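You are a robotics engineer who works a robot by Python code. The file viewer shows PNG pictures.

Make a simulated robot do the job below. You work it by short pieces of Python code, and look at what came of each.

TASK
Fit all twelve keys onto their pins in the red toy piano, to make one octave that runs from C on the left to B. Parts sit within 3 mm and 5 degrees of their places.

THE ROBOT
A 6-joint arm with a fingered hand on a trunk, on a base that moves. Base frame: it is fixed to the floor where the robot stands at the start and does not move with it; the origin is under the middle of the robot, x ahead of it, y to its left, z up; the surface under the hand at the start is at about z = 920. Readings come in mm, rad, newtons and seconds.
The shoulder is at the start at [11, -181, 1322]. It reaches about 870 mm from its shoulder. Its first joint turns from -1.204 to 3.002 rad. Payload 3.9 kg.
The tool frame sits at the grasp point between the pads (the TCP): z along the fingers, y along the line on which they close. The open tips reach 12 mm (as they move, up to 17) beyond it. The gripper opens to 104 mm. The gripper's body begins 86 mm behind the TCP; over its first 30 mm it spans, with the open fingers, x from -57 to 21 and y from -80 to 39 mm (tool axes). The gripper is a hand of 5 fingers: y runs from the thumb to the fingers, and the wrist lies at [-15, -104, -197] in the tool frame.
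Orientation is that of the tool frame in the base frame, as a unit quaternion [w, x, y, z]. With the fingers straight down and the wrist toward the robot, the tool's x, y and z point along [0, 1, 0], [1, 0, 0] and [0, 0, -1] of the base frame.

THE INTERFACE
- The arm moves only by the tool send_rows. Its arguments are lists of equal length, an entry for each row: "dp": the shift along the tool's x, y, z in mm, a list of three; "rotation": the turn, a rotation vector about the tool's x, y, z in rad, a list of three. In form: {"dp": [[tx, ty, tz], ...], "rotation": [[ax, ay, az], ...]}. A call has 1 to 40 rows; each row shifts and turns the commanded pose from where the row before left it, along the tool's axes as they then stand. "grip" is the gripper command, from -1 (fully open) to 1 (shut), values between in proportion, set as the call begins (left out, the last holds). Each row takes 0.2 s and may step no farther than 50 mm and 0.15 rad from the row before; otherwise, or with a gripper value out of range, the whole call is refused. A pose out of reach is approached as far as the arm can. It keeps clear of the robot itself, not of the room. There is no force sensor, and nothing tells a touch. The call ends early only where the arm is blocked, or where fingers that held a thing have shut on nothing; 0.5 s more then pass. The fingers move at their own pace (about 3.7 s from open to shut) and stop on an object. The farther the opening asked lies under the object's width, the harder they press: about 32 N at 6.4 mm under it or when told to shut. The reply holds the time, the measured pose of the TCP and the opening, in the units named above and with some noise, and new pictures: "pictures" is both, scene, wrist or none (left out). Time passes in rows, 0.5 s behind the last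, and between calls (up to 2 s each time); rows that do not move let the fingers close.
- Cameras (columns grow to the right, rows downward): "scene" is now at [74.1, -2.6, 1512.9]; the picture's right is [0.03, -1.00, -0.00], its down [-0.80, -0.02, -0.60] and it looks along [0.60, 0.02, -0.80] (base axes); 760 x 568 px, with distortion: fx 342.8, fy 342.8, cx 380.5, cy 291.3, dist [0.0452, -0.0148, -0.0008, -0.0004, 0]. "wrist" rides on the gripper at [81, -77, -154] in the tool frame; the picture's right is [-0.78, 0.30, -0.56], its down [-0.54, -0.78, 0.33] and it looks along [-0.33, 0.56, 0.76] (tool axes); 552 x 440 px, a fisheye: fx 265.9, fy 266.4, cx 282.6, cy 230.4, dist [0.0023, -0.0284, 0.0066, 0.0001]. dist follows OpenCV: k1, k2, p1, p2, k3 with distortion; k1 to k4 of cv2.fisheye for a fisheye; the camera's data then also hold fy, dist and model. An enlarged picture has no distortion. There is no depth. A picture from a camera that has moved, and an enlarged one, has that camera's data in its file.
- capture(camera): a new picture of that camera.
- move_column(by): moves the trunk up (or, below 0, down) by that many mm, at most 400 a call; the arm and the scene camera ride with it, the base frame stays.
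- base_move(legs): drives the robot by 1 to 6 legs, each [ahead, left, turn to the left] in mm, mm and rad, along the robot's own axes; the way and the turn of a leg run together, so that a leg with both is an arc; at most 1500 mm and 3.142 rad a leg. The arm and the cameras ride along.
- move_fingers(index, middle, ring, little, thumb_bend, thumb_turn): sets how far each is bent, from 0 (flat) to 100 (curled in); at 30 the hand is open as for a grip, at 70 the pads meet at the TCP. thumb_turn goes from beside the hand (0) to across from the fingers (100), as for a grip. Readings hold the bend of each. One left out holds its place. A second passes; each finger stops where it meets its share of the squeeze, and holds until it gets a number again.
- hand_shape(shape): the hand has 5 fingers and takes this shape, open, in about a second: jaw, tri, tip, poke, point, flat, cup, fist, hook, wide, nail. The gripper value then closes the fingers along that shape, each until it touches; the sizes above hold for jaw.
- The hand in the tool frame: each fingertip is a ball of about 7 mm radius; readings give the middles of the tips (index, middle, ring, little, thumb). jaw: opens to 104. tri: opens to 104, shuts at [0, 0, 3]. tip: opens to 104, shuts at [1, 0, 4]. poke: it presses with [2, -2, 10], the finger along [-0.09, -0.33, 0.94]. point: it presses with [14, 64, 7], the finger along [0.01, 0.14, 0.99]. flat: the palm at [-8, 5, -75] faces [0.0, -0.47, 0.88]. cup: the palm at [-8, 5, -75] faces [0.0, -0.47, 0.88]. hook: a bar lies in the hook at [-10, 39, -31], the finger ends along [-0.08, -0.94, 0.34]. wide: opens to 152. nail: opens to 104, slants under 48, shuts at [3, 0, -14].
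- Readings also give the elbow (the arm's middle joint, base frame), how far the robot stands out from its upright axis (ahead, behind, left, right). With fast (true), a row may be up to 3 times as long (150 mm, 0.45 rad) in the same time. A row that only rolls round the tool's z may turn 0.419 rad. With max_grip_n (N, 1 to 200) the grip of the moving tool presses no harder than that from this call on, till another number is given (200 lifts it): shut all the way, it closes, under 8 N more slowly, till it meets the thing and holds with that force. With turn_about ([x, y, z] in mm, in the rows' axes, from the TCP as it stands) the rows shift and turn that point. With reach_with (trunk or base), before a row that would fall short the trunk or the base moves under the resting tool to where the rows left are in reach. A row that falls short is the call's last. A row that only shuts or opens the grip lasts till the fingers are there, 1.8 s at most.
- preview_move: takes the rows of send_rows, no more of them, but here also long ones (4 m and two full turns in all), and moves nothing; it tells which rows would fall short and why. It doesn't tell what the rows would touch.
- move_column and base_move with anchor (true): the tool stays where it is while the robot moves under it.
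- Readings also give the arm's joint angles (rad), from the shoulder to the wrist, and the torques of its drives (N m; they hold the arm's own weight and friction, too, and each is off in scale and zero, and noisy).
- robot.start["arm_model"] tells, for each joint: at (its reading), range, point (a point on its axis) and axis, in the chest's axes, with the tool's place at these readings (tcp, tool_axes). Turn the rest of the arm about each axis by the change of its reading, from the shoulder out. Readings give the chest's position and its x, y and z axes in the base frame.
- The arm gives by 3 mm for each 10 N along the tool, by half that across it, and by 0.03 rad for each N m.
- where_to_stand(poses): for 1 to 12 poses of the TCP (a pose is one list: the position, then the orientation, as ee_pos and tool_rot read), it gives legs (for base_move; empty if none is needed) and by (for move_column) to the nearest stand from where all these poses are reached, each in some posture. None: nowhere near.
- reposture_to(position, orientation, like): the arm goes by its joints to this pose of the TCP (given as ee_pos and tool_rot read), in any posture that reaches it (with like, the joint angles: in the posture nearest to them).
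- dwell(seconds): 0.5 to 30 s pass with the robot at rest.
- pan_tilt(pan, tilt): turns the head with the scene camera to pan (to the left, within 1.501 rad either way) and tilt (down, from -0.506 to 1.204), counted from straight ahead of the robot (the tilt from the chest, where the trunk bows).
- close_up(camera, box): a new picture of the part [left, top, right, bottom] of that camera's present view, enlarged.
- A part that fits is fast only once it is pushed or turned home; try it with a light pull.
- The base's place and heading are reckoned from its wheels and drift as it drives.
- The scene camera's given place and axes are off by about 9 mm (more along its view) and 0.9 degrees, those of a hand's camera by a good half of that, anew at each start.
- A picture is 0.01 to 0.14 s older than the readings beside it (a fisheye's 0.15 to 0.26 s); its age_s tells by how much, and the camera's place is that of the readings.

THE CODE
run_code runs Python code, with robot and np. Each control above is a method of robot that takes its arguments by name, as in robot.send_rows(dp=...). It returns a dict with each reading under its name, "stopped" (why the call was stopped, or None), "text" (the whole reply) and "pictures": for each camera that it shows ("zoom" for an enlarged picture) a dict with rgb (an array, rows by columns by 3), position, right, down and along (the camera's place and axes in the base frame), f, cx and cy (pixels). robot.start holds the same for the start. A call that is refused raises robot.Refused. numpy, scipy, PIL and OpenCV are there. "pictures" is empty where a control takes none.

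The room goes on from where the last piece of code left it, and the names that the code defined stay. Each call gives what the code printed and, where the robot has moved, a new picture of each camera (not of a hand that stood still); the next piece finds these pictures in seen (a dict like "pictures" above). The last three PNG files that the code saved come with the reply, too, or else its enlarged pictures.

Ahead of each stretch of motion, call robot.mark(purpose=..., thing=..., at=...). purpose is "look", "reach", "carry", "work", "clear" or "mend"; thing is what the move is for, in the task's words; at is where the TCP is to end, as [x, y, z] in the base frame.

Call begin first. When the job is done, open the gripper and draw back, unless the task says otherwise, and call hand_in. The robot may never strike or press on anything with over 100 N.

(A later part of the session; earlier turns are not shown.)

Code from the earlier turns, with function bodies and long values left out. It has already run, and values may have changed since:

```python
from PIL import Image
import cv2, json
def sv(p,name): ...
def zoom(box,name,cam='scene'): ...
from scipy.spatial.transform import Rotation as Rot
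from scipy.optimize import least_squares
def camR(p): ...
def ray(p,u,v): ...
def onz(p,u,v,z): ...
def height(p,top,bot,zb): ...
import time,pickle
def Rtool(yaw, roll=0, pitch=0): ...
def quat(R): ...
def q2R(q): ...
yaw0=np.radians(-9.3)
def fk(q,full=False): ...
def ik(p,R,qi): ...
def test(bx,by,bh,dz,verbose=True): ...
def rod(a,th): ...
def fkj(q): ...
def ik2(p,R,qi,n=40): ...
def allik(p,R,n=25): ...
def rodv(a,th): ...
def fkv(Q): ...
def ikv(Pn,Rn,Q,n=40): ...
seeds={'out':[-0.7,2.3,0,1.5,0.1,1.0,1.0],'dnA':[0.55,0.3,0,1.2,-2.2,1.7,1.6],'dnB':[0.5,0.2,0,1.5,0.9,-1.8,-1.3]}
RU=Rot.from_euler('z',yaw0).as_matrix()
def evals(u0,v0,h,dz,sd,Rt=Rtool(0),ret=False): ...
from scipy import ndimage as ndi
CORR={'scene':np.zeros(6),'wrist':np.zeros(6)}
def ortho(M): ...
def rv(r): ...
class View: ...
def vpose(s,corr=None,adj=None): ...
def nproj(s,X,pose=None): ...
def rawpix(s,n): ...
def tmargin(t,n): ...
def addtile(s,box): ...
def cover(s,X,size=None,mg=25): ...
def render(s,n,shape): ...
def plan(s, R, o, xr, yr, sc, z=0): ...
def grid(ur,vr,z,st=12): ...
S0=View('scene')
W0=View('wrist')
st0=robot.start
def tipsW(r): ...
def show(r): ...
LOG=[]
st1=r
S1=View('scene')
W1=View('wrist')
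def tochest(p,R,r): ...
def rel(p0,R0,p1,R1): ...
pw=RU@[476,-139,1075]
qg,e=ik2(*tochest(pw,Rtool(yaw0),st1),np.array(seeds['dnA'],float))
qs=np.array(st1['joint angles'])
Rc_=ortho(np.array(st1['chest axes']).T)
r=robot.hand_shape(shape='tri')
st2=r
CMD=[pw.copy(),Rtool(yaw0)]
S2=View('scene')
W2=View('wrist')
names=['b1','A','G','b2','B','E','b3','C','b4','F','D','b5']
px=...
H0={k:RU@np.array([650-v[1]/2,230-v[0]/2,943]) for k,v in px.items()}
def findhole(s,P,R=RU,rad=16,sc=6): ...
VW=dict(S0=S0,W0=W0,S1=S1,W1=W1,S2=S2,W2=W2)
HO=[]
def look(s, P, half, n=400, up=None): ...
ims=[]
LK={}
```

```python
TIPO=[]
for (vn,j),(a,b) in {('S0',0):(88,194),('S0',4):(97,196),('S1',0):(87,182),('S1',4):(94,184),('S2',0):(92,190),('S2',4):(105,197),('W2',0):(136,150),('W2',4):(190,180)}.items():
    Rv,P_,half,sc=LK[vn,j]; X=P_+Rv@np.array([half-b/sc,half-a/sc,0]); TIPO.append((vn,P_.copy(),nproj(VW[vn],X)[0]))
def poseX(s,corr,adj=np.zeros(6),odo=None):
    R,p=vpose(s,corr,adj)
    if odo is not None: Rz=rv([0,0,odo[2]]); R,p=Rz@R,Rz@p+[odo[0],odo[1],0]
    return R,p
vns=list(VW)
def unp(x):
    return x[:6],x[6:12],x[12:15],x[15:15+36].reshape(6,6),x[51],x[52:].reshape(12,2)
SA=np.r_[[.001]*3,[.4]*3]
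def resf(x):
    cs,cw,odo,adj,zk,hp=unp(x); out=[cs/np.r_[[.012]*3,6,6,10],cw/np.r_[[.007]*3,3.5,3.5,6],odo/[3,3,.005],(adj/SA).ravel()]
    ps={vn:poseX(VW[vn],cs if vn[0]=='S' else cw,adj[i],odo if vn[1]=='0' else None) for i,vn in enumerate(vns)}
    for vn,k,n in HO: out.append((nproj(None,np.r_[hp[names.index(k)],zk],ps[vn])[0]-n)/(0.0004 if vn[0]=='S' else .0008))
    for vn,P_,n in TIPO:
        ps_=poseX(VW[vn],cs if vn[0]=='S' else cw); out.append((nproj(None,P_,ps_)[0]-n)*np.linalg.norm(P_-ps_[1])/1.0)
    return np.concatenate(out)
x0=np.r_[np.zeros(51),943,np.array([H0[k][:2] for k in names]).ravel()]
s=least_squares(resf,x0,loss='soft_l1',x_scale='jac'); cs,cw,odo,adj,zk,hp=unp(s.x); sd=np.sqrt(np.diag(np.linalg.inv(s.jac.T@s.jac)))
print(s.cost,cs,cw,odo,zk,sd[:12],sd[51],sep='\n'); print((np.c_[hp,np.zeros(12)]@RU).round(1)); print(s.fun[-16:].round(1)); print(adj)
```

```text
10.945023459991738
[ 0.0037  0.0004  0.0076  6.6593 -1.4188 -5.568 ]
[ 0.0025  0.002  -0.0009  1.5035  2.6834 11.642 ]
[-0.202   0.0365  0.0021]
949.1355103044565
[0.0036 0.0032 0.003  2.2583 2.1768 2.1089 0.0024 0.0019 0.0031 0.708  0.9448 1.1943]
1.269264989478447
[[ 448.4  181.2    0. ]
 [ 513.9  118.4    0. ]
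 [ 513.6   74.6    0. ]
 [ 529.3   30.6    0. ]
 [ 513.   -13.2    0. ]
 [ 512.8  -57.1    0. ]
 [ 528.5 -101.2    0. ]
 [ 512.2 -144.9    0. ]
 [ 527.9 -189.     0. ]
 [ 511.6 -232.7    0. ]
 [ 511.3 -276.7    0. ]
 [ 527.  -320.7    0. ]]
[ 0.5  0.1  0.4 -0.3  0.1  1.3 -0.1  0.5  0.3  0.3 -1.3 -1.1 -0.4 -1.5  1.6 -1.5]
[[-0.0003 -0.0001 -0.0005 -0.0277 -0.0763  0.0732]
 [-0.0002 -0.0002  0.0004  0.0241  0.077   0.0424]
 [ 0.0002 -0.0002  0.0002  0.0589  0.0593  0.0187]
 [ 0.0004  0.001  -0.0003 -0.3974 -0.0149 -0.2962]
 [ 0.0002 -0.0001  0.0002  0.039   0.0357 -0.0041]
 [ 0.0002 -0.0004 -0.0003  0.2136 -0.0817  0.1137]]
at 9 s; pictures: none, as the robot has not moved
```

```python
G=dict(w=12.4,h=20.,rear=108.,cov=-10.,neck=-103.,front=-152.,hw=22.5,hx=6.,hy=4.8,oA=1.8,oG=-1.8,oC=-5.1,oD=0.,oE=5.1,oF=-5.1,oB=5.1,
       brear=92.,bfront=-115.,bw=12.4,c0=-27.,c1=-110.,ch=12.,cw=8.5,cb=11.,cbf=-115.)
ex,ey,ez=np.eye(3)
def keyedges(k,G):
    E=[]
    def e(a,b,n1,n2,st=6): E.append((a,b,n1,n2,st))
    h=G['h']; hx,hy=G['hx']/2,G['hy']/2
    for sg in(1,-1):
        e((-hx,sg*hy,0),(hx,sg*hy,0),ez,ez,1.5); e((sg*hx,-hy,0),(sg*hx,hy,0),ez,ez,1.2)
    if k[0]!='b':
        w=G['w']/2; o=G['o'+k]; hw=G['hw']/2; r_,n_,f_=G['rear'],G['neck'],G['front']
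        for sg in(1,-1):
            e((n_,sg*w,0),(r_,sg*w,0),ez,ez); e((n_,sg*w,-h),(r_,sg*w,-h),sg*ey,sg*ey,12)
            e((f_,o+sg*hw,0),(n_,o+sg*hw,0),ez,ez,4); e((f_,o+sg*hw,-h),(n_,o+sg*hw,-h),sg*ey,sg*ey,10)
            if (k,sg) not in [('C',1),('F',1),('E',-1),('B',-1)]: e((n_,sg*w,0),(n_,o+sg*hw,0),ez,ez,1.6)
        e((f_,o-hw,0),(f_,o+hw,0),ez,ez,2.5); e((f_,o-hw,-h),(f_,o+hw,-h),-ex,-ex,5)
        e((G['cov'],-w,0),(G['cov'],w,0),ez,ez,2); e((r_,-w,0),(r_,w,0),ez,ez,2)
    else:
        w=G['bw']/2; r_,f_=G['brear'],G['bfront']; c=G['cw']/2; ch=G['ch']; cb=G['cb']/2
        for sg in(1,-1):
            e((G['c0']+3,sg*w,0),(r_,sg*w,0),ez,ez); e((f_,sg*w,-h),(r_,sg*w,-h),sg*ey,sg*ey,8)
            e((G['c1'],sg*c,ch),(G['c0'],sg*c,ch),ez,ez,6)
            e((G['cbf'],sg*cb,0),(G['c0'],sg*cb,0),sg*ey,sg*ey,5)
            e((f_,sg*w,-h),(f_,sg*w,0),sg*ey,-ex,3)
        e((G['c0'],-c,ch),(G['c0'],c,ch),ez,ez,1.5); e((r_,-w,0),(r_,w,0),ez,ez,2); e((f_,-w,-h),(f_,w,-h),-ex,-ex,3)
        e((G['cbf'],-cb,0),(G['cbf'],cb,0),-ex,-ex,2)
    return E
def keyboxes(k,G):
    h=G['h']
    if k[0]!='b': o=G['o'+k]; return [((G['neck'],-G['w']/2,-h),(G['rear'],G['w']/2,0)),((G['front'],o-G['hw']/2,-h),(G['neck'],o+G['hw']/2,0))]
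    return [((G['bfront'],-G['bw']/2,-h),(G['brear'],G['bw']/2,0)),((G['c1'],-G['cw']/2,0),(G['c0'],G['cw']/2,G['ch']))]
def samples(E):
    I=[];T=[]
    for i,(a,b,n1,n2,st) in enumerate(E):
        L=np.linalg.norm(np.subtract(b,a)); n=max(1,int(L/st)-0); m=min(1.0,L*.3)/L
        t=np.linspace(m,1-m,n) if n>1 else np.array([.5]); I+=[i]*n; T+=list(t)
    return np.array(I),np.array(T)
def epts(E,I,T):
    A=np.array([e[0] for e in E],float)[I]; B=np.array([e[1] for e in E],float)[I]; return A+(B-A)*T[:,None],(B-A)/np.linalg.norm(B-A,axis=1,keepdims=True)
def occluded(X,c,boxes,grow=0):
    occ=np.zeros(len(X),bool)
    for (R,o,lo,hi) in boxes:
        Xl=(X-o)@R; d=(c-o)@R-Xl; d[np.abs(d)<1e-9]=1e-9
        t1=(np.array(lo)-grow-Xl)/d; t2=(np.array(hi)+grow-Xl)/d
        tn=np.minimum(t1,t2).max(1); tf=np.maximum(t1,t2).min(1); occ|=(tn<tf)&(tf>0)&(tn<1)
    return occ
def wb(R,o,bx): return [(R,o,lo,hi) for lo,hi in bx]
def measure(s,E,R,o,own,other,rad,pose=None,ming=5):
    # rad: search radius in mm
    pose=vpose(s) if pose is None else pose; c=pose[1]
    I,T=samples(E); Xl,Dl=epts(E,I,T); X=Xl@R.T+o; D=Dl@R.T
    vl=(c-X)@R; dist=np.linalg.norm(vl,axis=1); vl/=dist[:,None]
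    N1=np.array([e[2] for e in E])[I]; N2=np.array([e[3] for e in E])[I]
    ok=(((N1*vl).sum(1)>.12)|((N2*vl).sum(1)>.12))&~occluded(X,c,wb(R,o,own),-0.15)&~occluded(X,c,other,0.3)&((X-c)@pose[0][:,2]>20)
    n=nproj(s,X,pose); tg=nproj(s,X+D*.1,pose)-n; tg/=np.linalg.norm(tg,axis=1,keepdims=True); nr=np.c_[-tg[:,1],tg[:,0]]
    Pp=np.cross(D,c-X); Pp/=np.linalg.norm(Pp,axis=1,keepdims=True)
    k_=np.abs(((nproj(s,X+Pp*.1,pose)-n)*nr).sum(1))*10   # normalized units per mm
    if getattr(s,'mask',None) is not None:
        uv=np.clip(rawpix(s,n).round().astype(int),0,[s.mask.shape[1]-1,s.mask.shape[0]-1]); ok&=~s.mask[uv[:,1],uv[:,0]]
    M=np.array([tmargin(t,n) for t in s.tiles]); ti=M.argmax(0); ok&=M.max(0)>10
    obs=n.copy(); gm=np.zeros(len(n))
    for j in set(ti[ok]):
        t=s.tiles[j]; J=np.where(ok&(ti==j))[0]; uv=n[J]*t['f']+[t['cx'],t['cy']]
        rp=np.maximum(rad*k_[J]*t['f'],2.5); R_=int(np.ceil(rp.max()))+4; d=np.arange(-R_,R_+.1,.5); a=np.arange(-2,2.1,1)
        g=uv[:,None,None]+d[None,:,None,None]*nr[J][:,None,None]+a[None,None,:,None]*tg[J][:,None,None]
        g=g.reshape(len(J),-1,2).astype(np.float32)
        pr=cv2.remap(t['rgb'].astype(np.float32),g[...,0],g[...,1],cv2.INTER_LINEAR,borderMode=cv2.BORDER_REPLICATE).reshape(len(J),len(d),len(a),3).mean(2)
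        gr=np.linalg.norm(ndi.gaussian_filter1d(pr,1.8,axis=1,order=1),axis=2)*2
        pk=np.zeros_like(gr,bool); pk[:,1:-1]=(gr[:,1:-1]>gr[:,:-2])&(gr[:,1:-1]>=gr[:,2:])
        sc_=np.sqrt(gr)*np.exp(-(d[None]/rp[:,None])**2)*pk*(np.abs(d)[None]<=rp[:,None])*(gr>ming)
        b=np.clip(sc_.argmax(1),1,len(d)-2); ar=np.arange(len(J)); y0,y1,y2=gr[ar,b-1],gr[ar,b],gr[ar,b+1]
        off=d[b]+.5*np.clip(.5*(y0-y2)/np.minimum(y0-2*y1+y2,-1e-6),-1,1)
        obs[J]=n[J]+nr[J]*off[:,None]/t['f']; gm[J]=y1*(sc_.max(1)>0)
    ok&=gm>0
    return dict(I=I[ok],T=T[ok],obs=obs[ok],nr=nr[ok],k=k_[ok],sig=dist[ok]*(0.00035 if s.cam=='scene' else .0005),g=gm[ok])
def eres(m,E,R,o,pose):
    if len(m['I'])==0: return np.zeros(0)
    X=epts(E,m['I'],m['T'])[0]@R.T+o; return ((nproj(None,X,pose)-m['obs'])*m['nr']).sum(1)/m['k']/m['sig']
def handmask(s,polys):
    m=np.zeros(s.raw['rgb'].shape[:2],np.uint8)
    for p in polys: cv2.fillPoly(m,[np.array(p,np.int32)],1)
    s.mask=m>0
OPENP=[[(283,205),(352,168),(420,170),(552,260),(552,440),(420,440),(385,328),(300,365),(245,382),(232,355),(258,328),(290,305),(325,250),(285,225)]]
for s_ in (W0,W1,W2): handmask(s_,OPENP)
handmask(S0,[[(550,230),(585,230),(575,280),(552,280)]]); handmask(S1,[[(447,220),(467,220),(466,252),(448,252)]]); handmask(S2,[[(483,220),(580,220),(575,258),(483,258)]])
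KP={k:np.r_[hp[i],yaw0-0.005+(-0.045 if k=='b1' else 0)] for i,k in enumerate(names)}
gk=list(G); G0=dict(G)
def unp2(x): return x[:6],x[6:12],x[12:15],x[15:15+6*len(vns)].reshape(-1,6),x[-len(gk)-37],x[-len(gk)-36:-len(gk)].reshape(12,3),dict(zip(gk,x[-len(gk):]))
def poses2(cs,cw,odo,adj): return {vn:poseX(VW[vn],cs if vn[0]=='S' else cw,adj[i],odo if vn[1]=='0' else None) for i,vn in enumerate(vns)}
def res2(x):
    cs,cw,odo,adj,zk,kp,G=unp2(x); ps=poses2(cs,cw,odo,adj)
    out=[3*cs/np.r_[[.012]*3,6,6,10],3*cw/np.r_[[.007]*3,3.5,3.5,8],odo/[3,3,.005],3*(adj/SA).ravel(),np.array([G[k]-G0[k] for k in gk])/3]
    for vn,P_,n in TIPO:
        ps_=poseX(VW[vn],cs if vn[0]=='S' else cw); out.append(3*(nproj(None,P_,ps_)[0]-n)*np.linalg.norm(P_-ps_[1])/1.0)
    Es={k:keyedges(k,G) for k in names}
    for (vn,i),m in MS.items():
        r_=eres(m,Es[names[i]],rv([0,0,kp[i,2]]),np.r_[kp[i,:2],zk],ps[vn]); out.append(np.sign(r_)*np.sqrt(np.log1p(r_**2)))
    return np.concatenate(out)
def gn(f,x,steps,n=3):
    for it in range(n):
        r0=f(x); J=np.array([(f(x+np.eye(len(x))[i]*steps[i])-r0) for i in range(len(x))]).T
        dx=np.linalg.lstsq(J,-r0,rcond=None)[0]*steps
        x=min([x+a*dx for a in (1,.5,.25,0)],key=lambda y:(f(y)**2).sum())
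    return x,(f(x)**2).sum(),np.sqrt(np.diag(np.linalg.inv(J.T@J)))*steps
def runBA(x,rads):
    global MS
    steps=np.r_[np.tile([1e-6]*3+[1e-3]*3,2),1e-3,1e-3,1e-6,np.tile([1e-6]*3+[1e-3]*3,len(vns)),1e-3,np.tile([1e-3,1e-3,1e-6],12),[1e-3]*len(gk)]
    for rad in rads:
        cs,cw,odo,adj,zk,kp,G=unp2(x); ps=poses2(cs,cw,odo,adj); MS={}
        fr=[(rv([0,0,kp[i,2]]),np.r_[kp[i,:2],zk]) for i in range(12)]
        for i,k in enumerate(names):
            oth=sum([wb(*fr[j],keyboxes(names[j],G)) for j in (i-1,i+1) if 0<=j<12],[])
            for vn in vns:
                m=measure(VW[vn],keyedges(k,G),*fr[i],keyboxes(k,G),oth,rad,ps[vn]); m['sig']=m['sig']*max(1,rad*1.5); MS[vn,i]=m
        x,c,sd=gn(res2,x,steps,2); print(rad,c,sum(len(m['I']) for m in MS.values()))
    return x,sd
t0=time.time()
xb=np.r_[cs,cw,odo,adj.ravel(),zk,np.array([KP[k] for k in names]).ravel(),[G[k] for k in gk]]
xb,sd=runBA(xb,[2.5,1.5,1,.7]); cs,cw,odo,adj,zk,kp,G=unp2(xb)
print(time.time()-t0,cs,cw,odo,zk,sd[:12],adj,{k:round(float(v),2) for k,v in G.items()},sep='\n'); print(np.c_[kp[:,:2]@RU[:2,:2],np.degrees(kp[:,2])])
```

```text
2.5 502.58147241231427 9193
1.5 772.8953411276352 9059
1 1184.4904107013585 9055
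0.7 1729.6563065463388 9055
5.454446315765381
[ 0.0012 -0.001   0.0072  7.9506 -2.9837 -4.8292]
[ 0.0035  0.0013 -0.0009  1.6437  3.0984 12.2427]
[0.0111 0.4526 0.0018]
949.1527482645879
[0.0003 0.0006 0.0007 0.4409 0.2461 0.5233 0.0005 0.0004 0.0007 0.1426 0.1866 0.2845]
[[-0.0003 -0.     -0.0006  0.0574 -0.1902 -0.0329]
 [-0.0005 -0.      0.0003 -0.0575  0.1911 -0.0565]
 [ 0.0001 -0.0003  0.0002  0.138   0.1761  0.1258]
 [-0.      0.0012 -0.0001 -0.4624  0.1039 -0.2887]
 [ 0.0002 -0.0003  0.0003  0.0028  0.0134  0.1191]
 [ 0.0007  0.0002 -0.0006  0.3961 -0.0688  0.1848]]
{'w': 12.45, 'h': 19.75, 'rear': 107.64, 'cov': -10.29, 'neck': -102.69, 'front': -151.71, 'hw': 22.55, 'hx': 6.23, 'hy': 4.63, 'oA': 1.75, 'oG': -1.71, 'oC': -5.1, 'oD': -0.04, 'oE': 5.07, 'oF': -5.09, 'oB': 5.07, 'brear': 91.71, 'bfront': -115.71, 'bw': 12.5, 'c0': -26.05, 'c1': -110.04, 'ch': 11.65, 'cw': 9.02, 'cb': 10.95, 'cbf': -115.29}
[[ 448.5375  180.8963  -12.0111]
 [ 513.9059  118.2641   -9.5817]
 [ 513.6205   74.4533   -9.6055]
 [ 529.2588   30.4551   -9.5764]
 [ 513.0627  -13.2414   -9.6457]
 [ 512.7989  -57.0739   -9.6518]
 [ 528.4405 -101.0133   -9.6461]
 [ 512.2686 -144.712    -9.6705]
 [ 527.8837 -188.6762   -9.6708]
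 [ 511.6767 -232.3709   -9.6759]
 [ 511.3793 -276.1893   -9.6776]
 [ 527.0409 -320.1519   -9.6387]]
at 9 s; pictures: none, as the robot has not moved
```

```python
def tri(obs):
    A=np.zeros((3,3)); b=np.zeros(3)
    for (R,p),n in obs:
        d=R@np.r_[n,1]; d/=np.linalg.norm(d); M=np.eye(3)-np.outer(d,d); A+=M; b+=M@p
    return np.linalg.solve(A,b)
PS=poses2(cs,cw,odo,adj)
def oldn(s,px): return nproj(s,RU@[700-px[1]/2.5,530-px[0]/2.5,948],vpose(s,np.zeros(6),np.zeros(6)))[0]
pts=dict(railRL=[(176,421),(133,410)],railFL=[(176,490),(133,483)],railFLb=[(198,520),(178,498)],feltRL=[(188,678),(155,669)],feltFL=[(188,833),(153,832)],backRL=[(177,212),(136,191)],backFL=[(177,268),(135,249)],
 Ctip=[(152,415),(68,438)],Atip=[(477,413),(421,438)],Cstip=[(189,373),(106,392)],Cf=[(184,779),(129,799)],Af=[(497,778),(461,802)],Csf=[(221,675),(168,690)],chF=[(581,858),(540,908)],chR=[(581,143),(547,140)],slipR=[(578,862),(538,880)])
for k,(a,b) in pts.items(): print(k,(RU.T@tri([(PS['S1'],oldn(S1,a)),(PS['W1'],oldn(W1,b))])).round(1))
CORR['scene']=cs.copy(); CORR['wrist']=cw.copy()
for i,vn in enumerate(vns): VW[vn].adj=adj[i].copy()
ims=[look(s_,RU@[x,390,955],45,500)[0] for x in (520,400) for s_ in (S1,W1)]
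Image.fromarray(np.vstack([np.hstack(ims[:2]),np.hstack(ims[2:])])).save('a.png')
```

```text
railRL [534.7 453.  955.7]
railFL [507.  453.  955.6]
railFLb [507.1 453.7 939.6]
feltRL [437.5 453.9 947. ]
feltFL [373.9 453.6 947.8]
backRL [618.2 451.9 956. ]
backFL [596.  452.2 955.8]
Ctip [512.8 444.2 983.7]
Atip [512.9 320.6 983.5]
Cstip [528.3 429.9 984.4]
Cf [386.6 445.6 963.1]
Af [385.7 321.5 963.6]
Csf [427.1 430.3 963.9]
chF [347.7 284.5 974.8]
chR [624.5 283.4 974.3]
slipR [355.7 292.9 960. ]
at 9 s; pictures: a.png
```

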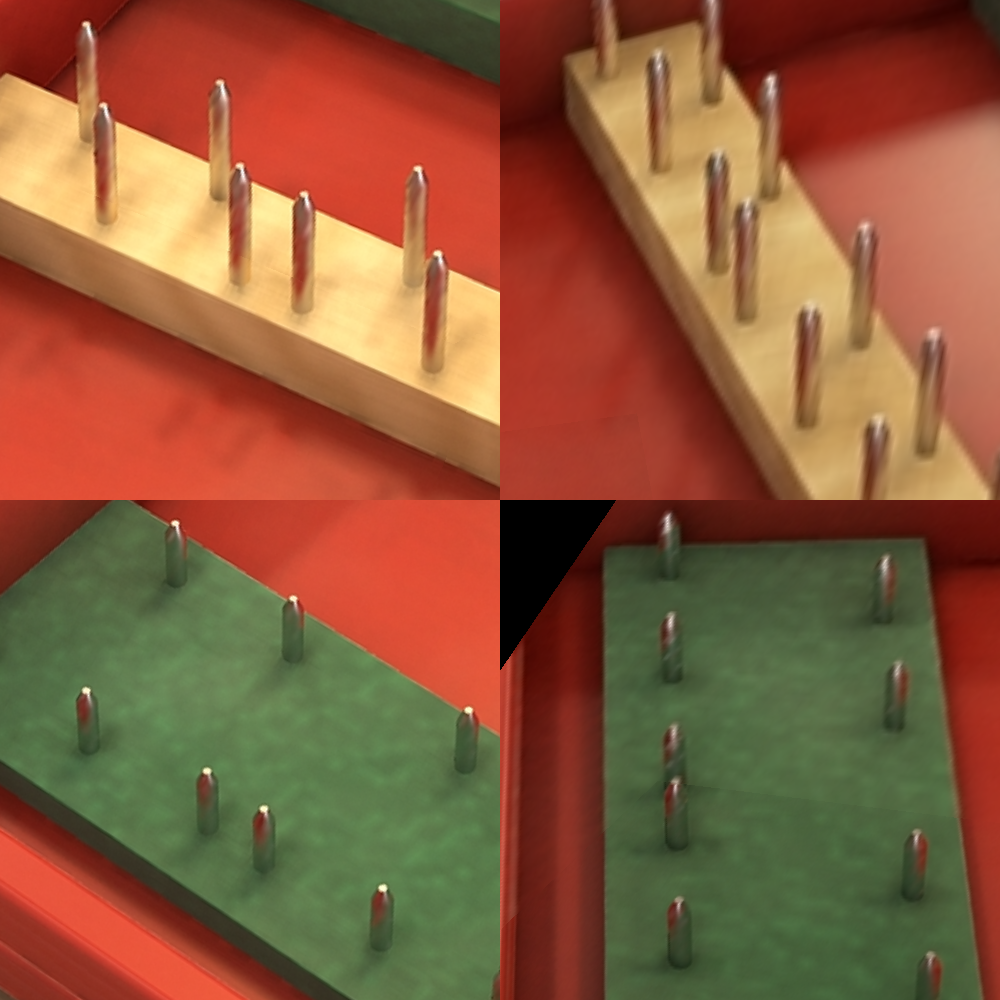

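```python
slots=['C','C#','D','D#','E','F','F#','G','G#','A','A#','B']
PM=dict(rf=-6.,rr=22.,fl=-16.,fz=-8.,fr=-75.,ff=-139.,bz=0.,br=106.,bf=84.,wi=84.3,cz=19.5,cf=-165.,pr=2.,ph=28.,fh=8.,bx=16.,fwx=-126.5,fbx=-85.)
PM.update({'y'+k:v for k,v in zip(slots,[75.6,61.3,47,32.7,18.4,5.1,-8.35,-21.8,-35.25,-48.7,-62.15,-75.6])})
def pinlist(M):
    L=[]
    for k in slots:
        b='#' in k; L+=[(M['bx'] if b else 0,M['y'+k],0,M['ph']),(M['fbx'] if b else M['fwx'],M['y'+k],M['fz'],M['fh'])]
    return L
def pianoedges(M,c):
    E=[]; w=M['wi']
    def e(a,b,n1,n2,st=5): E.append((a,b,n1,n2,st))
    for x0,x1,z in [(M['rf'],M['rr'],0),(M['ff'],M['fr'],M['fz']),(M['bf'],M['br'],M['bz'])]:
        e((x0,-w,z),(x0,w,z),ez,ez); e((x1,-w,z),(x1,w,z),ez,ez); e((x0,w,z),(x1,w,z),ez,ez,3)
        e((x0,-w,M['fl']),(x0,w,M['fl']),-ex,-ex,8)
    for x,y,z0,z1 in pinlist(M):
        d=np.array([-(c[1]-y),c[0]-x]); d*=M['pr']/np.linalg.norm(d)
        for sg in(1,-1): e((x+sg*d[0],y+sg*d[1],z0+1),(x+sg*d[0],y+sg*d[1],z1-3.5),ez,ez,2)
    return E
def pianoboxes(M,pins=True):
    w=M['wi']; B=[((M['cf'],w,-16),(112,w+20,M['cz'])),((M['cf'],-w-20,-16),(112,-w,M['cz']+1)),((M['rf'],-w,-16),(M['rr'],w,0)),((M['cf'],-w,-16),(M['cf']+9,w,5))]
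    if pins: B+=[((x-1.4,y-1.4,z0),(x+1.4,y+1.4,z1)) for x,y,z0,z1 in pinlist(M)]
    return B
pk_=list(PM); PM0=dict(PM)
PVW={'S0':(S0,PS['S0']),'S1':(S1,PS['S1']),'W1':(W1,PS['W1']),'W2':(W2,PS['W2'])}
def addadj(pose,a): return rv(a[:3])@pose[0],pose[1]+a[3:]
def res3(x):
    R,o,M=rv([0,0,x[3]]),x[:3],dict(zip(pk_,x[4:4+len(pk_)])); ad=x[4+len(pk_):].reshape(-1,6); out=[np.array([M[k]-PM0[k] for k in pk_])/1.,3*(ad/SA).ravel()]
    for i,(vn,m) in enumerate(MP.items()):
        ps=addadj(PVW[vn][1],ad[i]); r_=eres(m,pianoedges(M,(ps[1]-o)@R),R,o,ps); out.append(np.sign(r_)*np.sqrt(np.log1p(r_**2)))
    return np.concatenate(out)
xp=np.r_[RU@[512.7,368.8,955.7],yaw0-0.005,[PM[k] for k in pk_],np.zeros(24)]
for rad in [2,1.3,1,.7]:
    R,o,M=rv([0,0,xp[3]]),xp[:3],dict(zip(pk_,xp[4:])); MP={}; ad=xp[4+len(pk_):].reshape(-1,6)
    for i,(vn,(s_,ps)) in enumerate(PVW.items()):
        ps=addadj(ps,ad[i]); m=measure(s_,pianoedges(M,(ps[1]-o)@R),R,o,pianoboxes(M),[],rad,ps,3); m['sig']*=max(1,1.5*rad); MP[vn]=m
    xp,c,sd=gn(res3,xp,np.r_[1e-3,1e-3,1e-3,1e-6,[1e-3]*len(pk_),np.tile([1e-6]*3+[1e-3]*3,4)]); print(c,{k:len(m['I']) for k,m in MP.items()})
PR,PO,PM=rv([0,0,xp[3]]),xp[:3].copy(),dict(zip(pk_,xp[4:]))
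print(RU.T@PO,np.degrees(xp[3]),{k:round(float(v),2) for k,v in PM.items()}); print(xp[4+len(pk_):].reshape(-1,6))
need=np.array([[488,-320,960],[488,-320,1000],[506,-276,948],[506,-276,1000],[509,118,948],[410,182,960],[410,182,1020],[507,293,980],[507,444,985],[507,444,1020],[490,430,985],[490,430,1030],[507,416,975]],float)
for st in [(-26,109,19.8,0),(-26,109,19.8,-60),(0,109,19.8,0),(10,109,19.8,0),(0,115,21,-30),(10,115,22,0)]:
    Q,e,s,mg,el=evals(*st,seeds['dnA'],ret=True); print(st,e.round(0),s.round(0),mg.round(2),sep='\n  ')
```

```text
312.39503015702536 {'S0': 622, 'S1': 638, 'W1': 606, 'W2': 498}
377.84800194940556 {'S0': 618, 'S1': 639, 'W1': 610, 'W2': 489}
489.2238591646176 {'S0': 617, 'S1': 640, 'W1': 608, 'W2': 487}
731.8418842531173 {'S0': 618, 'S1': 640, 'W1': 608, 'W2': 487}
[512.9567 369.7017 954.8844] -9.663350826682041 {'rf': -5.95, 'rr': 21.88, 'fl': -15.46, 'fz': -7.83, 'fr': -75.76, 'ff': -139.42, 'bz': 0.26, 'br': 105.45, 'bf': 82.8, 'wi': 84.08, 'cz': 19.5, 'cf': -165.0, 'pr': 1.96, 'ph': 28.0, 'fh': 8.0, 'bx': 15.89, 'fwx': -126.55, 'fbx': -85.61, 'yC': 75.49, 'yC#': 61.28, 'yD': 46.73, 'yD#': 32.72, 'yE': 18.2, 'yF': 5.05, 'yF#': -8.24, 'yG': -21.81, 'yG#': -35.11, 'yA': -48.61, 'yA#': -62.04, 'yB': -75.49}
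[[ 0.     -0.0001  0.0003 -0.072  -0.0222  0.0697]
 [ 0.      0.0001  0.0001  0.1183  0.0287 -0.0438]
 [ 0.     -0.0001 -0.0003  0.0798  0.0707 -0.1191]
 [ 0.0001 -0.0004  0.0001 -0.0897 -0.0581  0.0988]]
(-26, 109, 19.8, 0)
  [0. 0. 0. 0. 0. 0. 0. 0. 0. 0. 0. 0. 0.]
  [ 40.  40.  49.  49. 126. 143. 136. 110.  28.  41.  61.  70.  53.]
  [0.28 0.25 0.33 0.28 0.39 0.29 0.16 0.29 0.14 0.13 0.12 0.11 0.17]
(-26, 109, 19.8, -60)
  [0. 0. 0. 0. 0. 0. 0. 0. 0. 0. 0. 0. 0.]
  [ 39.  37.  49.  46. 130. 136. 131. 118.  47.  52.  72.  76.  67.]
  [0.24 0.39 0.27 0.21 0.27 0.16 0.03 0.3  0.13 0.13 0.11 0.11 0.15]
(0, 109, 19.8, 0)
  [0. 0. 0. 0. 0. 0. 0. 0. 0. 0. 0. 0. 0.]
  [ 40.  31.  51.  42. 134. 134. 126. 122.  59.  66.  80.  86.  75.]
  [0.38 0.31 0.41 0.39 0.38 0.27 0.13 0.27 0.1  0.09 0.07 0.06 0.11]
(10, 109, 19.8, 0)
  [0. 0. 0. 0. 0. 0. 0. 0. 0. 0. 0. 0. 0.]
  [ 37.  20.  49.  36. 137. 131. 122. 126.  67.  73.  85.  91.  81.]
  [0.1  0.48 0.45 0.46 0.37 0.26 0.12 0.26 0.08 0.07 0.05 0.04 0.09]
(0, 115, 21, -30)
  [0. 2. 0. 0. 0. 0. 0. 0. 0. 0. 0. 0. 0.]
  [ 27.   0.  41.  24. 133. 128. 120. 129.  73.  77.  90.  94.  87.]
  [0.42 0.51 0.43 0.56 0.34 0.22 0.09 0.3  0.1  0.1  0.07 0.07 0.12]
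(10, 115, 22, 0)
  [0. 8. 0. 0. 0. 0. 0. 0. 0. 0. 0. 0. 0.]
  [ 25.   7.  40.   7. 134. 127. 119. 131.  77.  83.  94.  99.  90.]
  [0.51 0.55 0.51 0.63 0.41 0.3  0.16 0.3  0.09 0.09 0.07 0.06 0.11]
at 9 s; pictures: none, as the robot has not moved
```

```python
yawP=xp[3]
def prev(ptsuv):
    p,R=CMD; dp=[];ro=[]
    for q_ in ptsuv:
        d,w=rel(p,R,RU@q_,Rtool(yawP)); dp.append(d.tolist()); ro.append(w.tolist()); p,R=RU@q_,Rtool(yawP)
    print(robot.preview_move(dp=dp,rotation=ro)['text'].split('\nfingertips')[0])
prev([[507,-145,948],[507,-145,1015],[509,445,1015],[509,445,982]])
prev([[488,-320,1000],[488,-320,958],[488,-320,1020],[491,430,1030],[491,430,984],[491,430,1030],[410,182,1010],[410,182,958]])
pickle.dump(dict(CORR=CORR,G=G,PM=PM,PR=PR,PO=PO,kp=kp,zk=zk),open('state.pkl','wb'))
```

```text
every row is in reach
every row is in reach
at 9 s; pictures: scene, wrist
```

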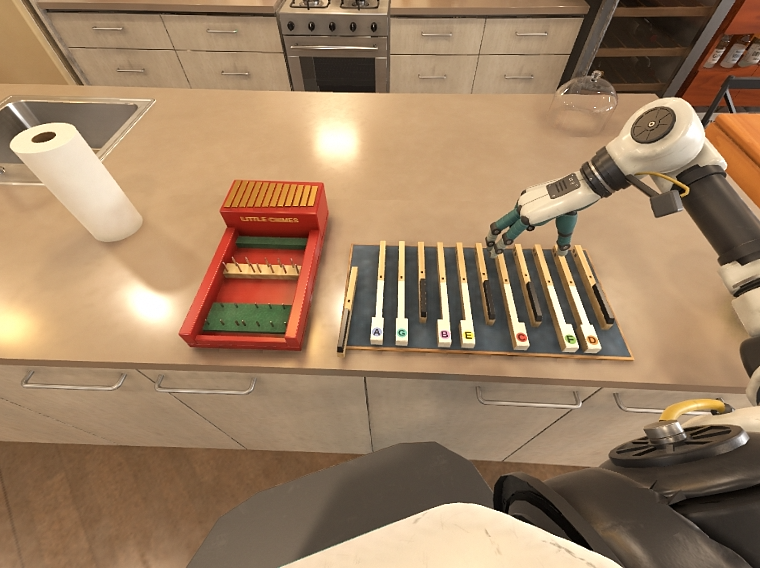

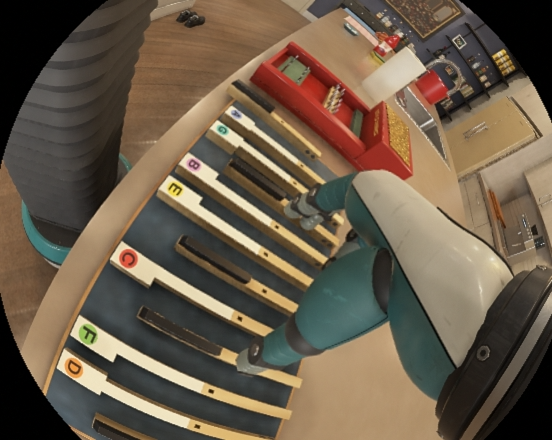

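```python
def gv(w): return float(np.clip(1-2*w/104,-1,1))
def send(way,**kw):
    global LAST
    p,R=CMD; dp=[];ro=[]
    for p1,R1 in way:
        d,w=rel(p,R,p1,R1); dp.append(d.tolist()); ro.append(w.tolist()); p,R=np.array(p1,float),R1
    r=robot.send_rows(dp=dp,rotation=ro,**kw); CMD[0],CMD[1]=p,R; LOG.append(r); LAST=r
    print('t',r['time'],'stop',r['stopped'],'uv',(RU.T@r['ee_pos']).round(1),'err',(RU.T@(r['ee_pos']-p)).round(1),np.degrees(RU.T@Rot.from_matrix(q2R(r['tool_rot'])@R.T).as_rotvec()).round(2),'w',r['grip_width'],'trunk',r['trunk travel left (down, up)'])
    if r['stopped'] or not r['text'].startswith('time'): print(r['text'])
    return r
def line(p1,R1,n,start=None,ease=True):
    p,R=start or CMD; w=Rot.from_matrix(R1@R.T).as_rotvec(); t=np.arange(1,n+1)/n
    if ease: t=.5*t+.5*(3*t**2-2*t**3)
    return [(p+(np.array(p1)-p)*a,rv(w*a)@R) for a in t]
KPOSE={k:(rv([0,0,kp[i,2]]),np.r_[kp[i,:2],zk]) for i,k in enumerate(names)}
RT=Rtool(0)
Rk,ok_=KPOSE['C']
robot.mark(purpose='reach',thing='key C',at=(ok_+Rk@[-5,0,0]).tolist())
r=robot.move_column(by=-40); print(r['text']); CMD[0]=CMD[0]+[0,0,-40]
print(robot.preview_move(dp=[[0,0,0]],rotation=[[0,0,0]])['text'], np.array(r['fingertips'])@CMD[1].T+CMD[0], tipsW(r))
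if np.linalg.norm(r['ee_pos']-CMD[0])<5:
    r=send(line(ok_+Rk@[-5,0,28],Rk@RT,11),grip=gv(28),max_grip_n=15); print(r['text'])
```

```text
time: 9.8
ee_pos: [446.2, -214.0, 1036.4]
tool_rot: [0.001, 0.081, 0.997, -0.002]
grip_width: 102.3
shape: tri
bend: [31.0, 30.0, 95.0, 96.0, 30.0, 97.0]
fingertips: [[8.4, 57.9, 3.0], [-8.8, 58.9, 4.2], [-25.1, -6.8, -54.4], [-35.8, -7.6, -62.5], [-0.8, -59.9, 2.1]]
joint angles: [0.222, 1.183, 0.0, 1.442, -1.36, 1.562, 1.841]
joint torques: [8.19, 13.78, -0.28, 2.37, 1.41, -0.2, 0.1]
elbow: [146.5, -354.6, 1166.6]
trunk travel left (down, up): [-384.0, 73.0]
robot x, y, heading: [-8.2, 112.1, 0.183]
stands out: [453.0, 294.0, 285.0, 608.0]
chest position: [-31.1, 102.3, 1282.1]
chest axes: [[0.9833, 0.1815, -0.0153], [-0.1814, 0.9834, 0.0039], [0.0157, -0.0011, 0.9999]]
head pan, tilt: [-0.3, 0.929]
every row is in reach
fingertips at the last pose, as now bent (base frame): [[449.0, -156.0, 1032.0], [466.0, -157.0, 1031.0], [471.0, -225.0, 1090.0], [482.0, -228.0, 1097.0], [438.0, -273.0, 1033.0]] [[ 448.3477 -155.5999 1032.    ]
 [ 465.4832 -157.3927 1030.8   ]
 [ 470.9516 -224.8632 1089.4   ]
 [ 481.3816 -227.3819 1097.5   ]
 [ 438.3898 -273.3383 1032.9   ]] [[ 447.2617 -155.5163 1033.1592]
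 [ 464.3995 -157.3108 1031.9952]
 [ 469.7823 -224.5367 1090.8836]
 [ 480.1993 -227.0198 1099.0114]
 [ 437.3236 -273.2518 1034.5309]]
t 12.5 stop None uv [ 507.3 -143.7  976.3] err [ 0.   1.  -0.9] [-0.01  0.11 -0.09] w 28.6 trunk [-384.0, 73.0]
time: 12.5
ee_pos: [477.4, -223.8, 976.3]
tool_rot: [-0.001, 0.085, 0.996, 0.0]
grip_width: 28.6
shape: tri
bend: [59.0, 59.0, 95.0, 96.0, 59.0, 100.0]
fingertips: [[9.2, 20.5, 4.0], [-9.0, 21.3, 3.8], [-25.1, -6.8, -54.4], [-35.9, -7.6, -61.0], [0.9, -21.9, 3.1]]
joint angles: [0.335, 0.991, 0.0, 1.236, -1.573, 1.628, 1.703]
joint torques: [10.54, 13.08, -0.46, 3.7, 1.43, 0.0, 0.13]
elbow: [172.3, -323.0, 1116.7]
joints allow a turn about the tool's z of: [0.698, -0.349]
trunk travel left (down, up): [-384.0, 73.0]
robot x, y, heading: [-8.2, 112.1, 0.183]
stands out: [482.0, 294.0, 285.0, 625.0]
chest position: [-30.6, 102.2, 1282.2]
chest axes: [[0.9833, 0.1815, -0.0156], [-0.1814, 0.9834, 0.0041], [0.0161, -0.0012, 0.9999]]
head pan, tilt: [-0.3, 0.929]
at 13 s; pictures: scene, wrist
```

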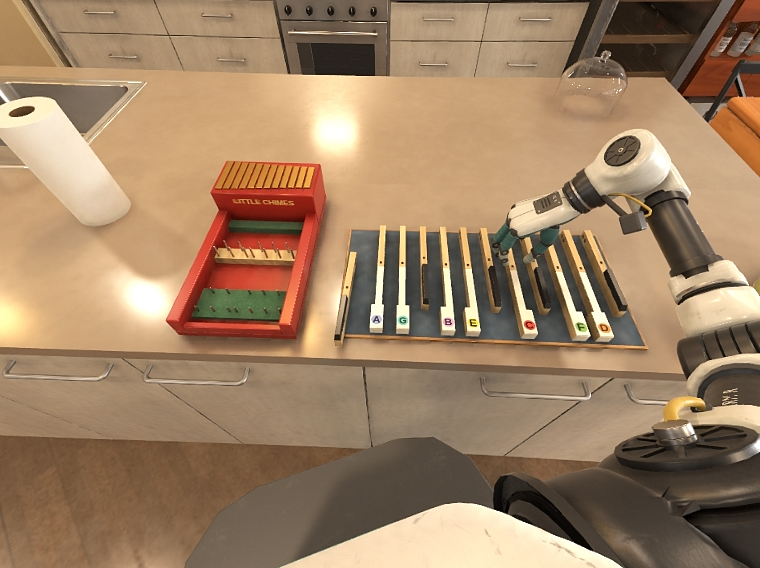

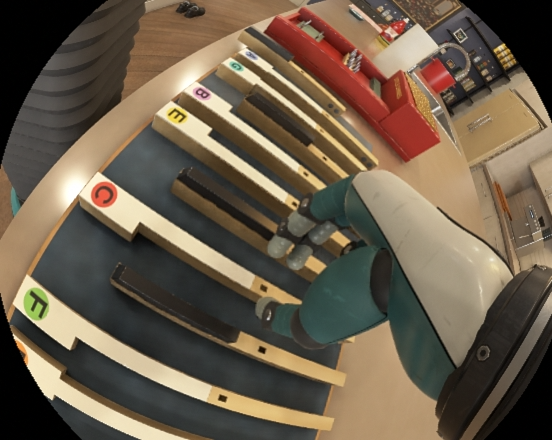

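```python
st3=LAST; S3=View('scene'); W3=View('wrist')
NARP=[[(264,250),(280,222),(305,192),(352,168),(420,170),(552,260),(552,440),(420,440),(385,328),(305,350),(265,335),(252,303),(268,293),(296,303),(308,275),(285,268)]]
handmask(W3,NARP); handmask(S3,[[(488,210),(565,210),(560,250),(530,267),(494,267)]])
print(cover(S3,np.r_[grid((340,630),(-330,200),935),tipsW(st3)]),cover(W3,np.r_[grid((350,630),(-250,0),945),tipsW(st3)]))
VW.update(S3=S3,W3=W3); vns=list(VW)
xb=np.r_[cs,cw,odo,adj.ravel(),np.zeros(12),zk,kp.ravel(),[G[k] for k in gk]]
xb,sd=runBA(xb,[2,1,.7,.5]); cs,cw,odo,adj,zk,kp,G=unp2(xb)
print(cs,cw,odo,zk,sd[:12],adj,{k:round(float(v),2) for k,v in G.items()},sep='\n'); print(np.c_[kp[:,:2]@RU[:2,:2],np.degrees(kp[:,2])])
CORR['scene']=cs.copy(); CORR['wrist']=cw.copy()
def lproj(s,fr,X):
    Rv,P_,half,sc=fr; c=vpose(s)[1]; d=np.atleast_2d(X)-c; t=((P_-c)@Rv[:,2])/(d@Rv[:,2]); L=(c+d*t[:,None]-P_)@Rv
    return np.c_[(half-L[:,1])*sc,(half-L[:,0])*sc],t
def tipview(s,st,half=40,n=600):
    im,fr=look(s,np.array(st['ee_pos']),half,n); uv,t=lproj(s,fr,tipsW(st)[[0,1,4]])
    for a,b in zip(uv,t): cv2.circle(im,tuple(a.round().astype(int).tolist()),int(7*fr[3]*b),(255,0,0),1)
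    return im
Image.fromarray(np.hstack([tipview(S3,st3),tipview(W3,st3)])).save('a.png')
```

```text
6 23
2 1036.955965677814 11593
1 1794.0610590947886 11706
0.7 2560.4401652016804 11737
0.5 2672.2225294199334 11797
[ 0.0012 -0.0026  0.0049  7.7177 -2.0793 -8.1019]
[ 0.0048 -0.     -0.0029  1.5448  2.9058 10.8292]
[ 0.3955 -0.1697  0.002 ]
948.0616627950293
[0.0002 0.0005 0.0007 0.4133 0.2199 0.4287 0.0005 0.0003 0.0007 0.1345 0.1808 0.2432]
[[ 0.      0.0001 -0.0004  0.0014 -0.002   0.046 ]
 [-0.0009 -0.0002  0.0005 -0.0007  0.0016 -0.2666]
 [ 0.0001 -0.0002  0.0004  0.1379  0.1357  0.1479]
 [-0.      0.001   0.0002 -0.3205  0.4206 -0.4554]
 [ 0.0003 -0.0002  0.0005 -0.0071 -0.0443  0.1216]
 [ 0.0008 -0.0004 -0.0004  1.0783 -0.2051 -0.4536]
 [ 0.0002 -0.0004  0.0002  0.077   0.1722 -0.0725]
 [-0.0006  0.0013 -0.0005 -0.8234 -0.0383  1.0575]]
{'w': 12.51, 'h': 19.86, 'rear': 108.24, 'cov': -10.35, 'neck': -103.29, 'front': -152.53, 'hw': 22.67, 'hx': 6.27, 'hy': 4.67, 'oA': 1.74, 'oG': -1.71, 'oC': -5.13, 'oD': -0.05, 'oE': 5.1, 'oF': -5.12, 'oB': 5.11, 'brear': 92.22, 'bfront': -116.31, 'bw': 12.55, 'c0': -26.21, 'c1': -110.26, 'ch': 11.75, 'cw': 9.11, 'cb': 11.01, 'cbf': -115.92}
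[[ 447.7317  182.5211  -11.842 ]
 [ 513.6676  119.7395   -9.4145]
 [ 513.5134   75.689    -9.4311]
 [ 529.3721   31.4984   -9.401 ]
 [ 513.2108  -12.4973   -9.464 ]
 [ 513.0917  -56.5867   -9.4779]
 [ 528.9549 -100.7297   -9.4561]
 [ 512.8017 -144.7151   -9.4872]
 [ 528.6615 -188.8764   -9.4857]
 [ 512.4946 -232.8753   -9.5052]
 [ 512.2909 -276.9308   -9.5102]
 [ 528.1959 -321.0907   -9.4618]]
at 13 s; pictures: a.png
```

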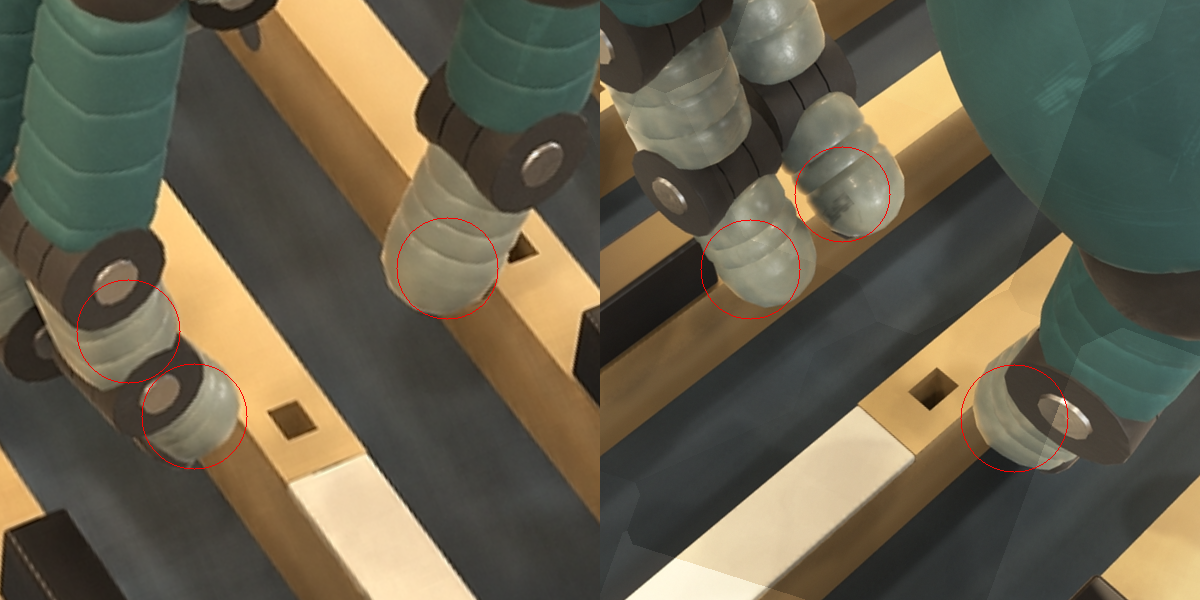

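```python
PS=poses2(cs,cw,odo,adj)
def lookn(s,P,half,n,px):
    _,(Rv,P_,half,sc)=look(s,P,half,n); return nproj(s,P_+Rv@np.array([half-px[1]/sc,half-px[0]/sc,0]))[0]
Rt3=q2R(st3['tool_rot']); a3=adj[vns.index('W3')]
for nm,a,b,j in [('thumb',(440,264),(430,415),4),('index',(188,412),(166,255),0)]:
    X=tri([(PS['S3'],lookn(S3,np.array(st3['ee_pos']),40,600,a)),(PS['W3'],lookn(W3,np.array(st3['ee_pos']),40,600,b))])
    print(nm,(RU.T@X).round(1),'tool(read)',(Rt3.T@(X-st3['ee_pos'])).round(1),'tool(adj)',(Rt3.T@(rv(a3[:3]).T@(X-PS['W3'][1])+vpose(W3)[1]-st3['ee_pos'])).round(1),st3['fingertips'][j])
G={k:float(v)*44/44.07 for k,v in G.items()}; G['h']=20.
PM={k:float(v)*44/43.85 for k,v in PM.items()}
PM.update({'y'+k:v for k,v in zip(slots,[75.65,61.4,47,32.75,18.35,5.1,-8.3,-21.8,-35.25,-48.7,-62.2,-75.65])}); PM.update(fl=-16,fz=-8,bx=16,rf=-6,rr=22,fwx=-127,fbx=-86,fr=-76,ff=-140)
KPOSE={k:(rv([0,0,kp[i,2]]),np.r_[kp[i,:2],zk]) for i,k in enumerate(names)}
def fitobj(views,efun,own,other,R,o,rads=(2.5,1.5,.9,.6,.5),prior=(.05,.05,.05,10,10,10),ming=4):
    R0_,o0_=R.copy(),o.copy(); x=np.zeros(6); prior=np.array(prior)
    for rad in rads:
        R,o=R0_@rv(x[:3]),o0_+R0_@x[3:]; D=[]
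        for s_ in views:
            ps=vpose(s_); E=efun((ps[1]-o)@R); m=measure(s_,E,R,o,own,other,rad,ps,ming); m['sig']*=max(1,rad*(3 if s_.cam=='wrist' else 1.5))
            if len(m['I']): D.append((m,epts(E,m['I'],m['T'])[0],ps))
        def raw(x): return np.concatenate([((nproj(None,X@(R0_@rv(x[:3])).T+o0_+R0_@x[3:],ps)-m['obs'])*m['nr']).sum(1)/m['k'] for m,X,ps in D])
        sg=np.concatenate([m['sig'] for m,X,ps in D])
        def f(x): r_=raw(x)/sg; return np.r_[np.sign(r_)*np.sqrt(np.log1p(r_**2)),x/prior]
        s=least_squares(f,x,x_scale=[.01]*3+[1]*3); x=s.x
    r_=raw(x); sd=np.sqrt(np.diag(np.linalg.inv(s.jac.T@s.jac)))
    return R0_@rv(x[:3]),o0_+R0_@x[3:],dict(n=len(r_),inl=round(float((np.abs(r_)<.2).mean()),2),med=round(float(np.median(np.abs(r_))),3),sd=np.r_[np.degrees(sd[:3]),sd[3:]].round(2).tolist())
def desc(R,o,Rr=RU,orr=np.zeros(3)): return 'xyz %s rpy %s'%((Rr.T@(o-orr)).round(2),np.degrees(Rot.from_matrix(Rr.T@R).as_rotvec()).round(2))
def others(k): return sum([wb(*KPOSE[j],keyboxes(j,G)) for j in names if j!=k],[])
def fitkey(views,k,R,o,extra=[],**kw): return fitobj(views,lambda c:keyedges(k,G),keyboxes(k,G),others(k)+extra,R,o,**kw)
for k in ['E','b3','C','b4','F']:
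    R_,o_,inf=fitkey([W3],k,*KPOSE[k]); print(k,desc(R_,o_),inf)
# camera in tool frame (nominal)
cts=[(q2R(st['tool_rot']).T@w.R0,q2R(st['tool_rot']).T@(w.p0-st['ee_pos'])) for w,st in [(W0,st0),(W1,st1),(W2,st2),(W3,st3)]]
RCT=ortho(sum(c[0] for c in cts)); PCT=np.mean([c[1] for c in cts],0); print([c[1] for c in cts])
def toolof(w): Rt=w.R0@RCT.T; return Rt,w.p0-Rt@PCT
```

```text
thumb [ 508.9 -165.8  971.2] tool(read) [ -1.7 -22.1   5.1] tool(adj) [ -2.7 -21.8   6.1] [0.9, -21.9, 3.1]
index [ 500.7 -122.6  971.6] tool(read) [ 6.7 21.1  4.7] tool(adj) [ 5.8 21.4  5.6] [9.2, 20.5, 4.0]
E xyz [513.84 -56.66 947.68] rpy [ 0.47 -0.4  -0.44] {'n': 97, 'inl': 0.99, 'med': 0.025, 'sd': [0.19, 0.24, 0.22, 0.13, 0.34, 0.37]}
b3 xyz [529.58 -99.45 945.65] rpy [ 0.15  0.04 -0.19] {'n': 63, 'inl': 0.94, 'med': 0.076, 'sd': [0.31, 0.5, 0.31, 0.17, 0.72, 1.12]}
C xyz [ 513.58 -144.61  947.73] rpy [ 0.65  0.06 -0.04] {'n': 117, 'inl': 0.97, 'med': 0.055, 'sd': [0.18, 0.06, 0.03, 0.04, 0.05, 0.08]}
b4 xyz [ 529.64 -188.55  947.19] rpy [-0.34 -0.07 -0.12] {'n': 111, 'inl': 0.99, 'med': 0.025, 'sd': [0.21, 0.07, 0.02, 0.07, 0.03, 0.14]}
F xyz [ 513.5  -232.53  947.15] rpy [-0.2  -0.1  -0.17] {'n': 135, 'inl': 1.0, 'med': 0.016, 'sd': [0.64, 0.05, 0.01, 0.04, 0.02, 0.07]}
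[array([  81.2265,  -75.9665, -154.893 ]), array([  80.781 ,  -75.4639, -155.4597]), array([  80.665 ,  -78.2842, -153.3891]), array([  78.8359,  -77.9599, -153.4299])]
at 13 s; pictures: none, as the robot has not moved
```

```python
Rk=rv([0,0,np.radians(-9.45)])
r=send(line(CMD[0]+RU@[-2,-0.4,-27],Rk@RT,4))
def hold(n=1): return [(CMD[0].copy(),CMD[1].copy())]*n
r=send(hold(),grip=1,max_grip_n=15); print(r['text']); st4=r
def keypts(k,R,o):
    E=keyedges(k,G); return epts(E,*samples(E))[0]@R.T+o
W4=View('wrist'); handmask(W4,NARP); print(cover(W4,np.r_[keypts('C',*KPOSE['C']),keypts('b4',*KPOSE['b4']),tipsW(r)]))
for k in ['C','b4']:
    R_,o_,inf=fitkey([W4],k,*KPOSE[k]); print(k,desc(R_,o_),inf)
print(q2R(r['tool_rot']).T@(W4.p0-r['ee_pos']))
S4=View('scene'); cover(S4,tipsW(r),mg=150)
Image.fromarray(np.hstack([tipview(S4,st4),tipview(W4,st4)])).save('a.png')
```

```text
t 13.7 stop None uv [ 506.1 -144.1  950.5] err [0.9 1.  0.3] [0.11 0.12 0.05] w 28.6 trunk [-384.0, 73.0]
t 15.4 stop None uv [ 506.3 -144.2  951. ] err [1.  0.9 0.8] [-0.01  0.11  0.05] w 7.0 trunk [-384.0, 73.0]
time: 15.4
ee_pos: [476.3, -224.1, 951.0]
tool_rot: [-0.001, 0.082, 0.997, 0.0]
grip_width: 7.0
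shape: tri
bend: [67.0, 67.0, 99.0, 100.0, 67.0, 100.0]
fingertips: [[9.3, 9.9, 3.1], [-8.4, 11.1, 4.9], [-25.2, -6.5, -60.3], [-36.1, -7.0, -67.8], [0.7, -12.0, 3.1]]
joint angles: [0.311, 0.963, 0.0, 1.204, -1.593, 1.606, 1.651]
joint torques: [9.88, 12.98, -0.4, 3.94, 1.55, 0.03, 0.12]
elbow: [169.6, -315.8, 1111.2]
joints allow a turn about the tool's z of: [0.873, -0.524]
trunk travel left (down, up): [-384.0, 73.0]
robot x, y, heading: [-8.2, 112.1, 0.183]
stands out: [481.0, 294.0, 285.0, 625.0]
chest position: [-30.6, 102.3, 1282.2]
chest axes: [[0.9833, 0.1814, -0.0157], [-0.1814, 0.9834, 0.004], [0.0162, -0.0011, 0.9999]]
head pan, tilt: [-0.3, 0.929]
9
C xyz [ 511.96 -144.28  948.48] rpy [-1.98 -0.19  0.58] {'n': 42, 'inl': 0.69, 'med': 0.094, 'sd': [0.38, 0.08, 0.06, 0.06, 0.09, 0.11]}
b4 xyz [ 527.46 -187.91  948.85] rpy [ 0.07  0.1  -0.07] {'n': 122, 'inl': 0.98, 'med': 0.03, 'sd': [0.09, 0.05, 0.02, 0.05, 0.02, 0.09]}
[  79.8747  -77.1621 -154.8285]
at 15 s; pictures: scene, wrist, a.png
```

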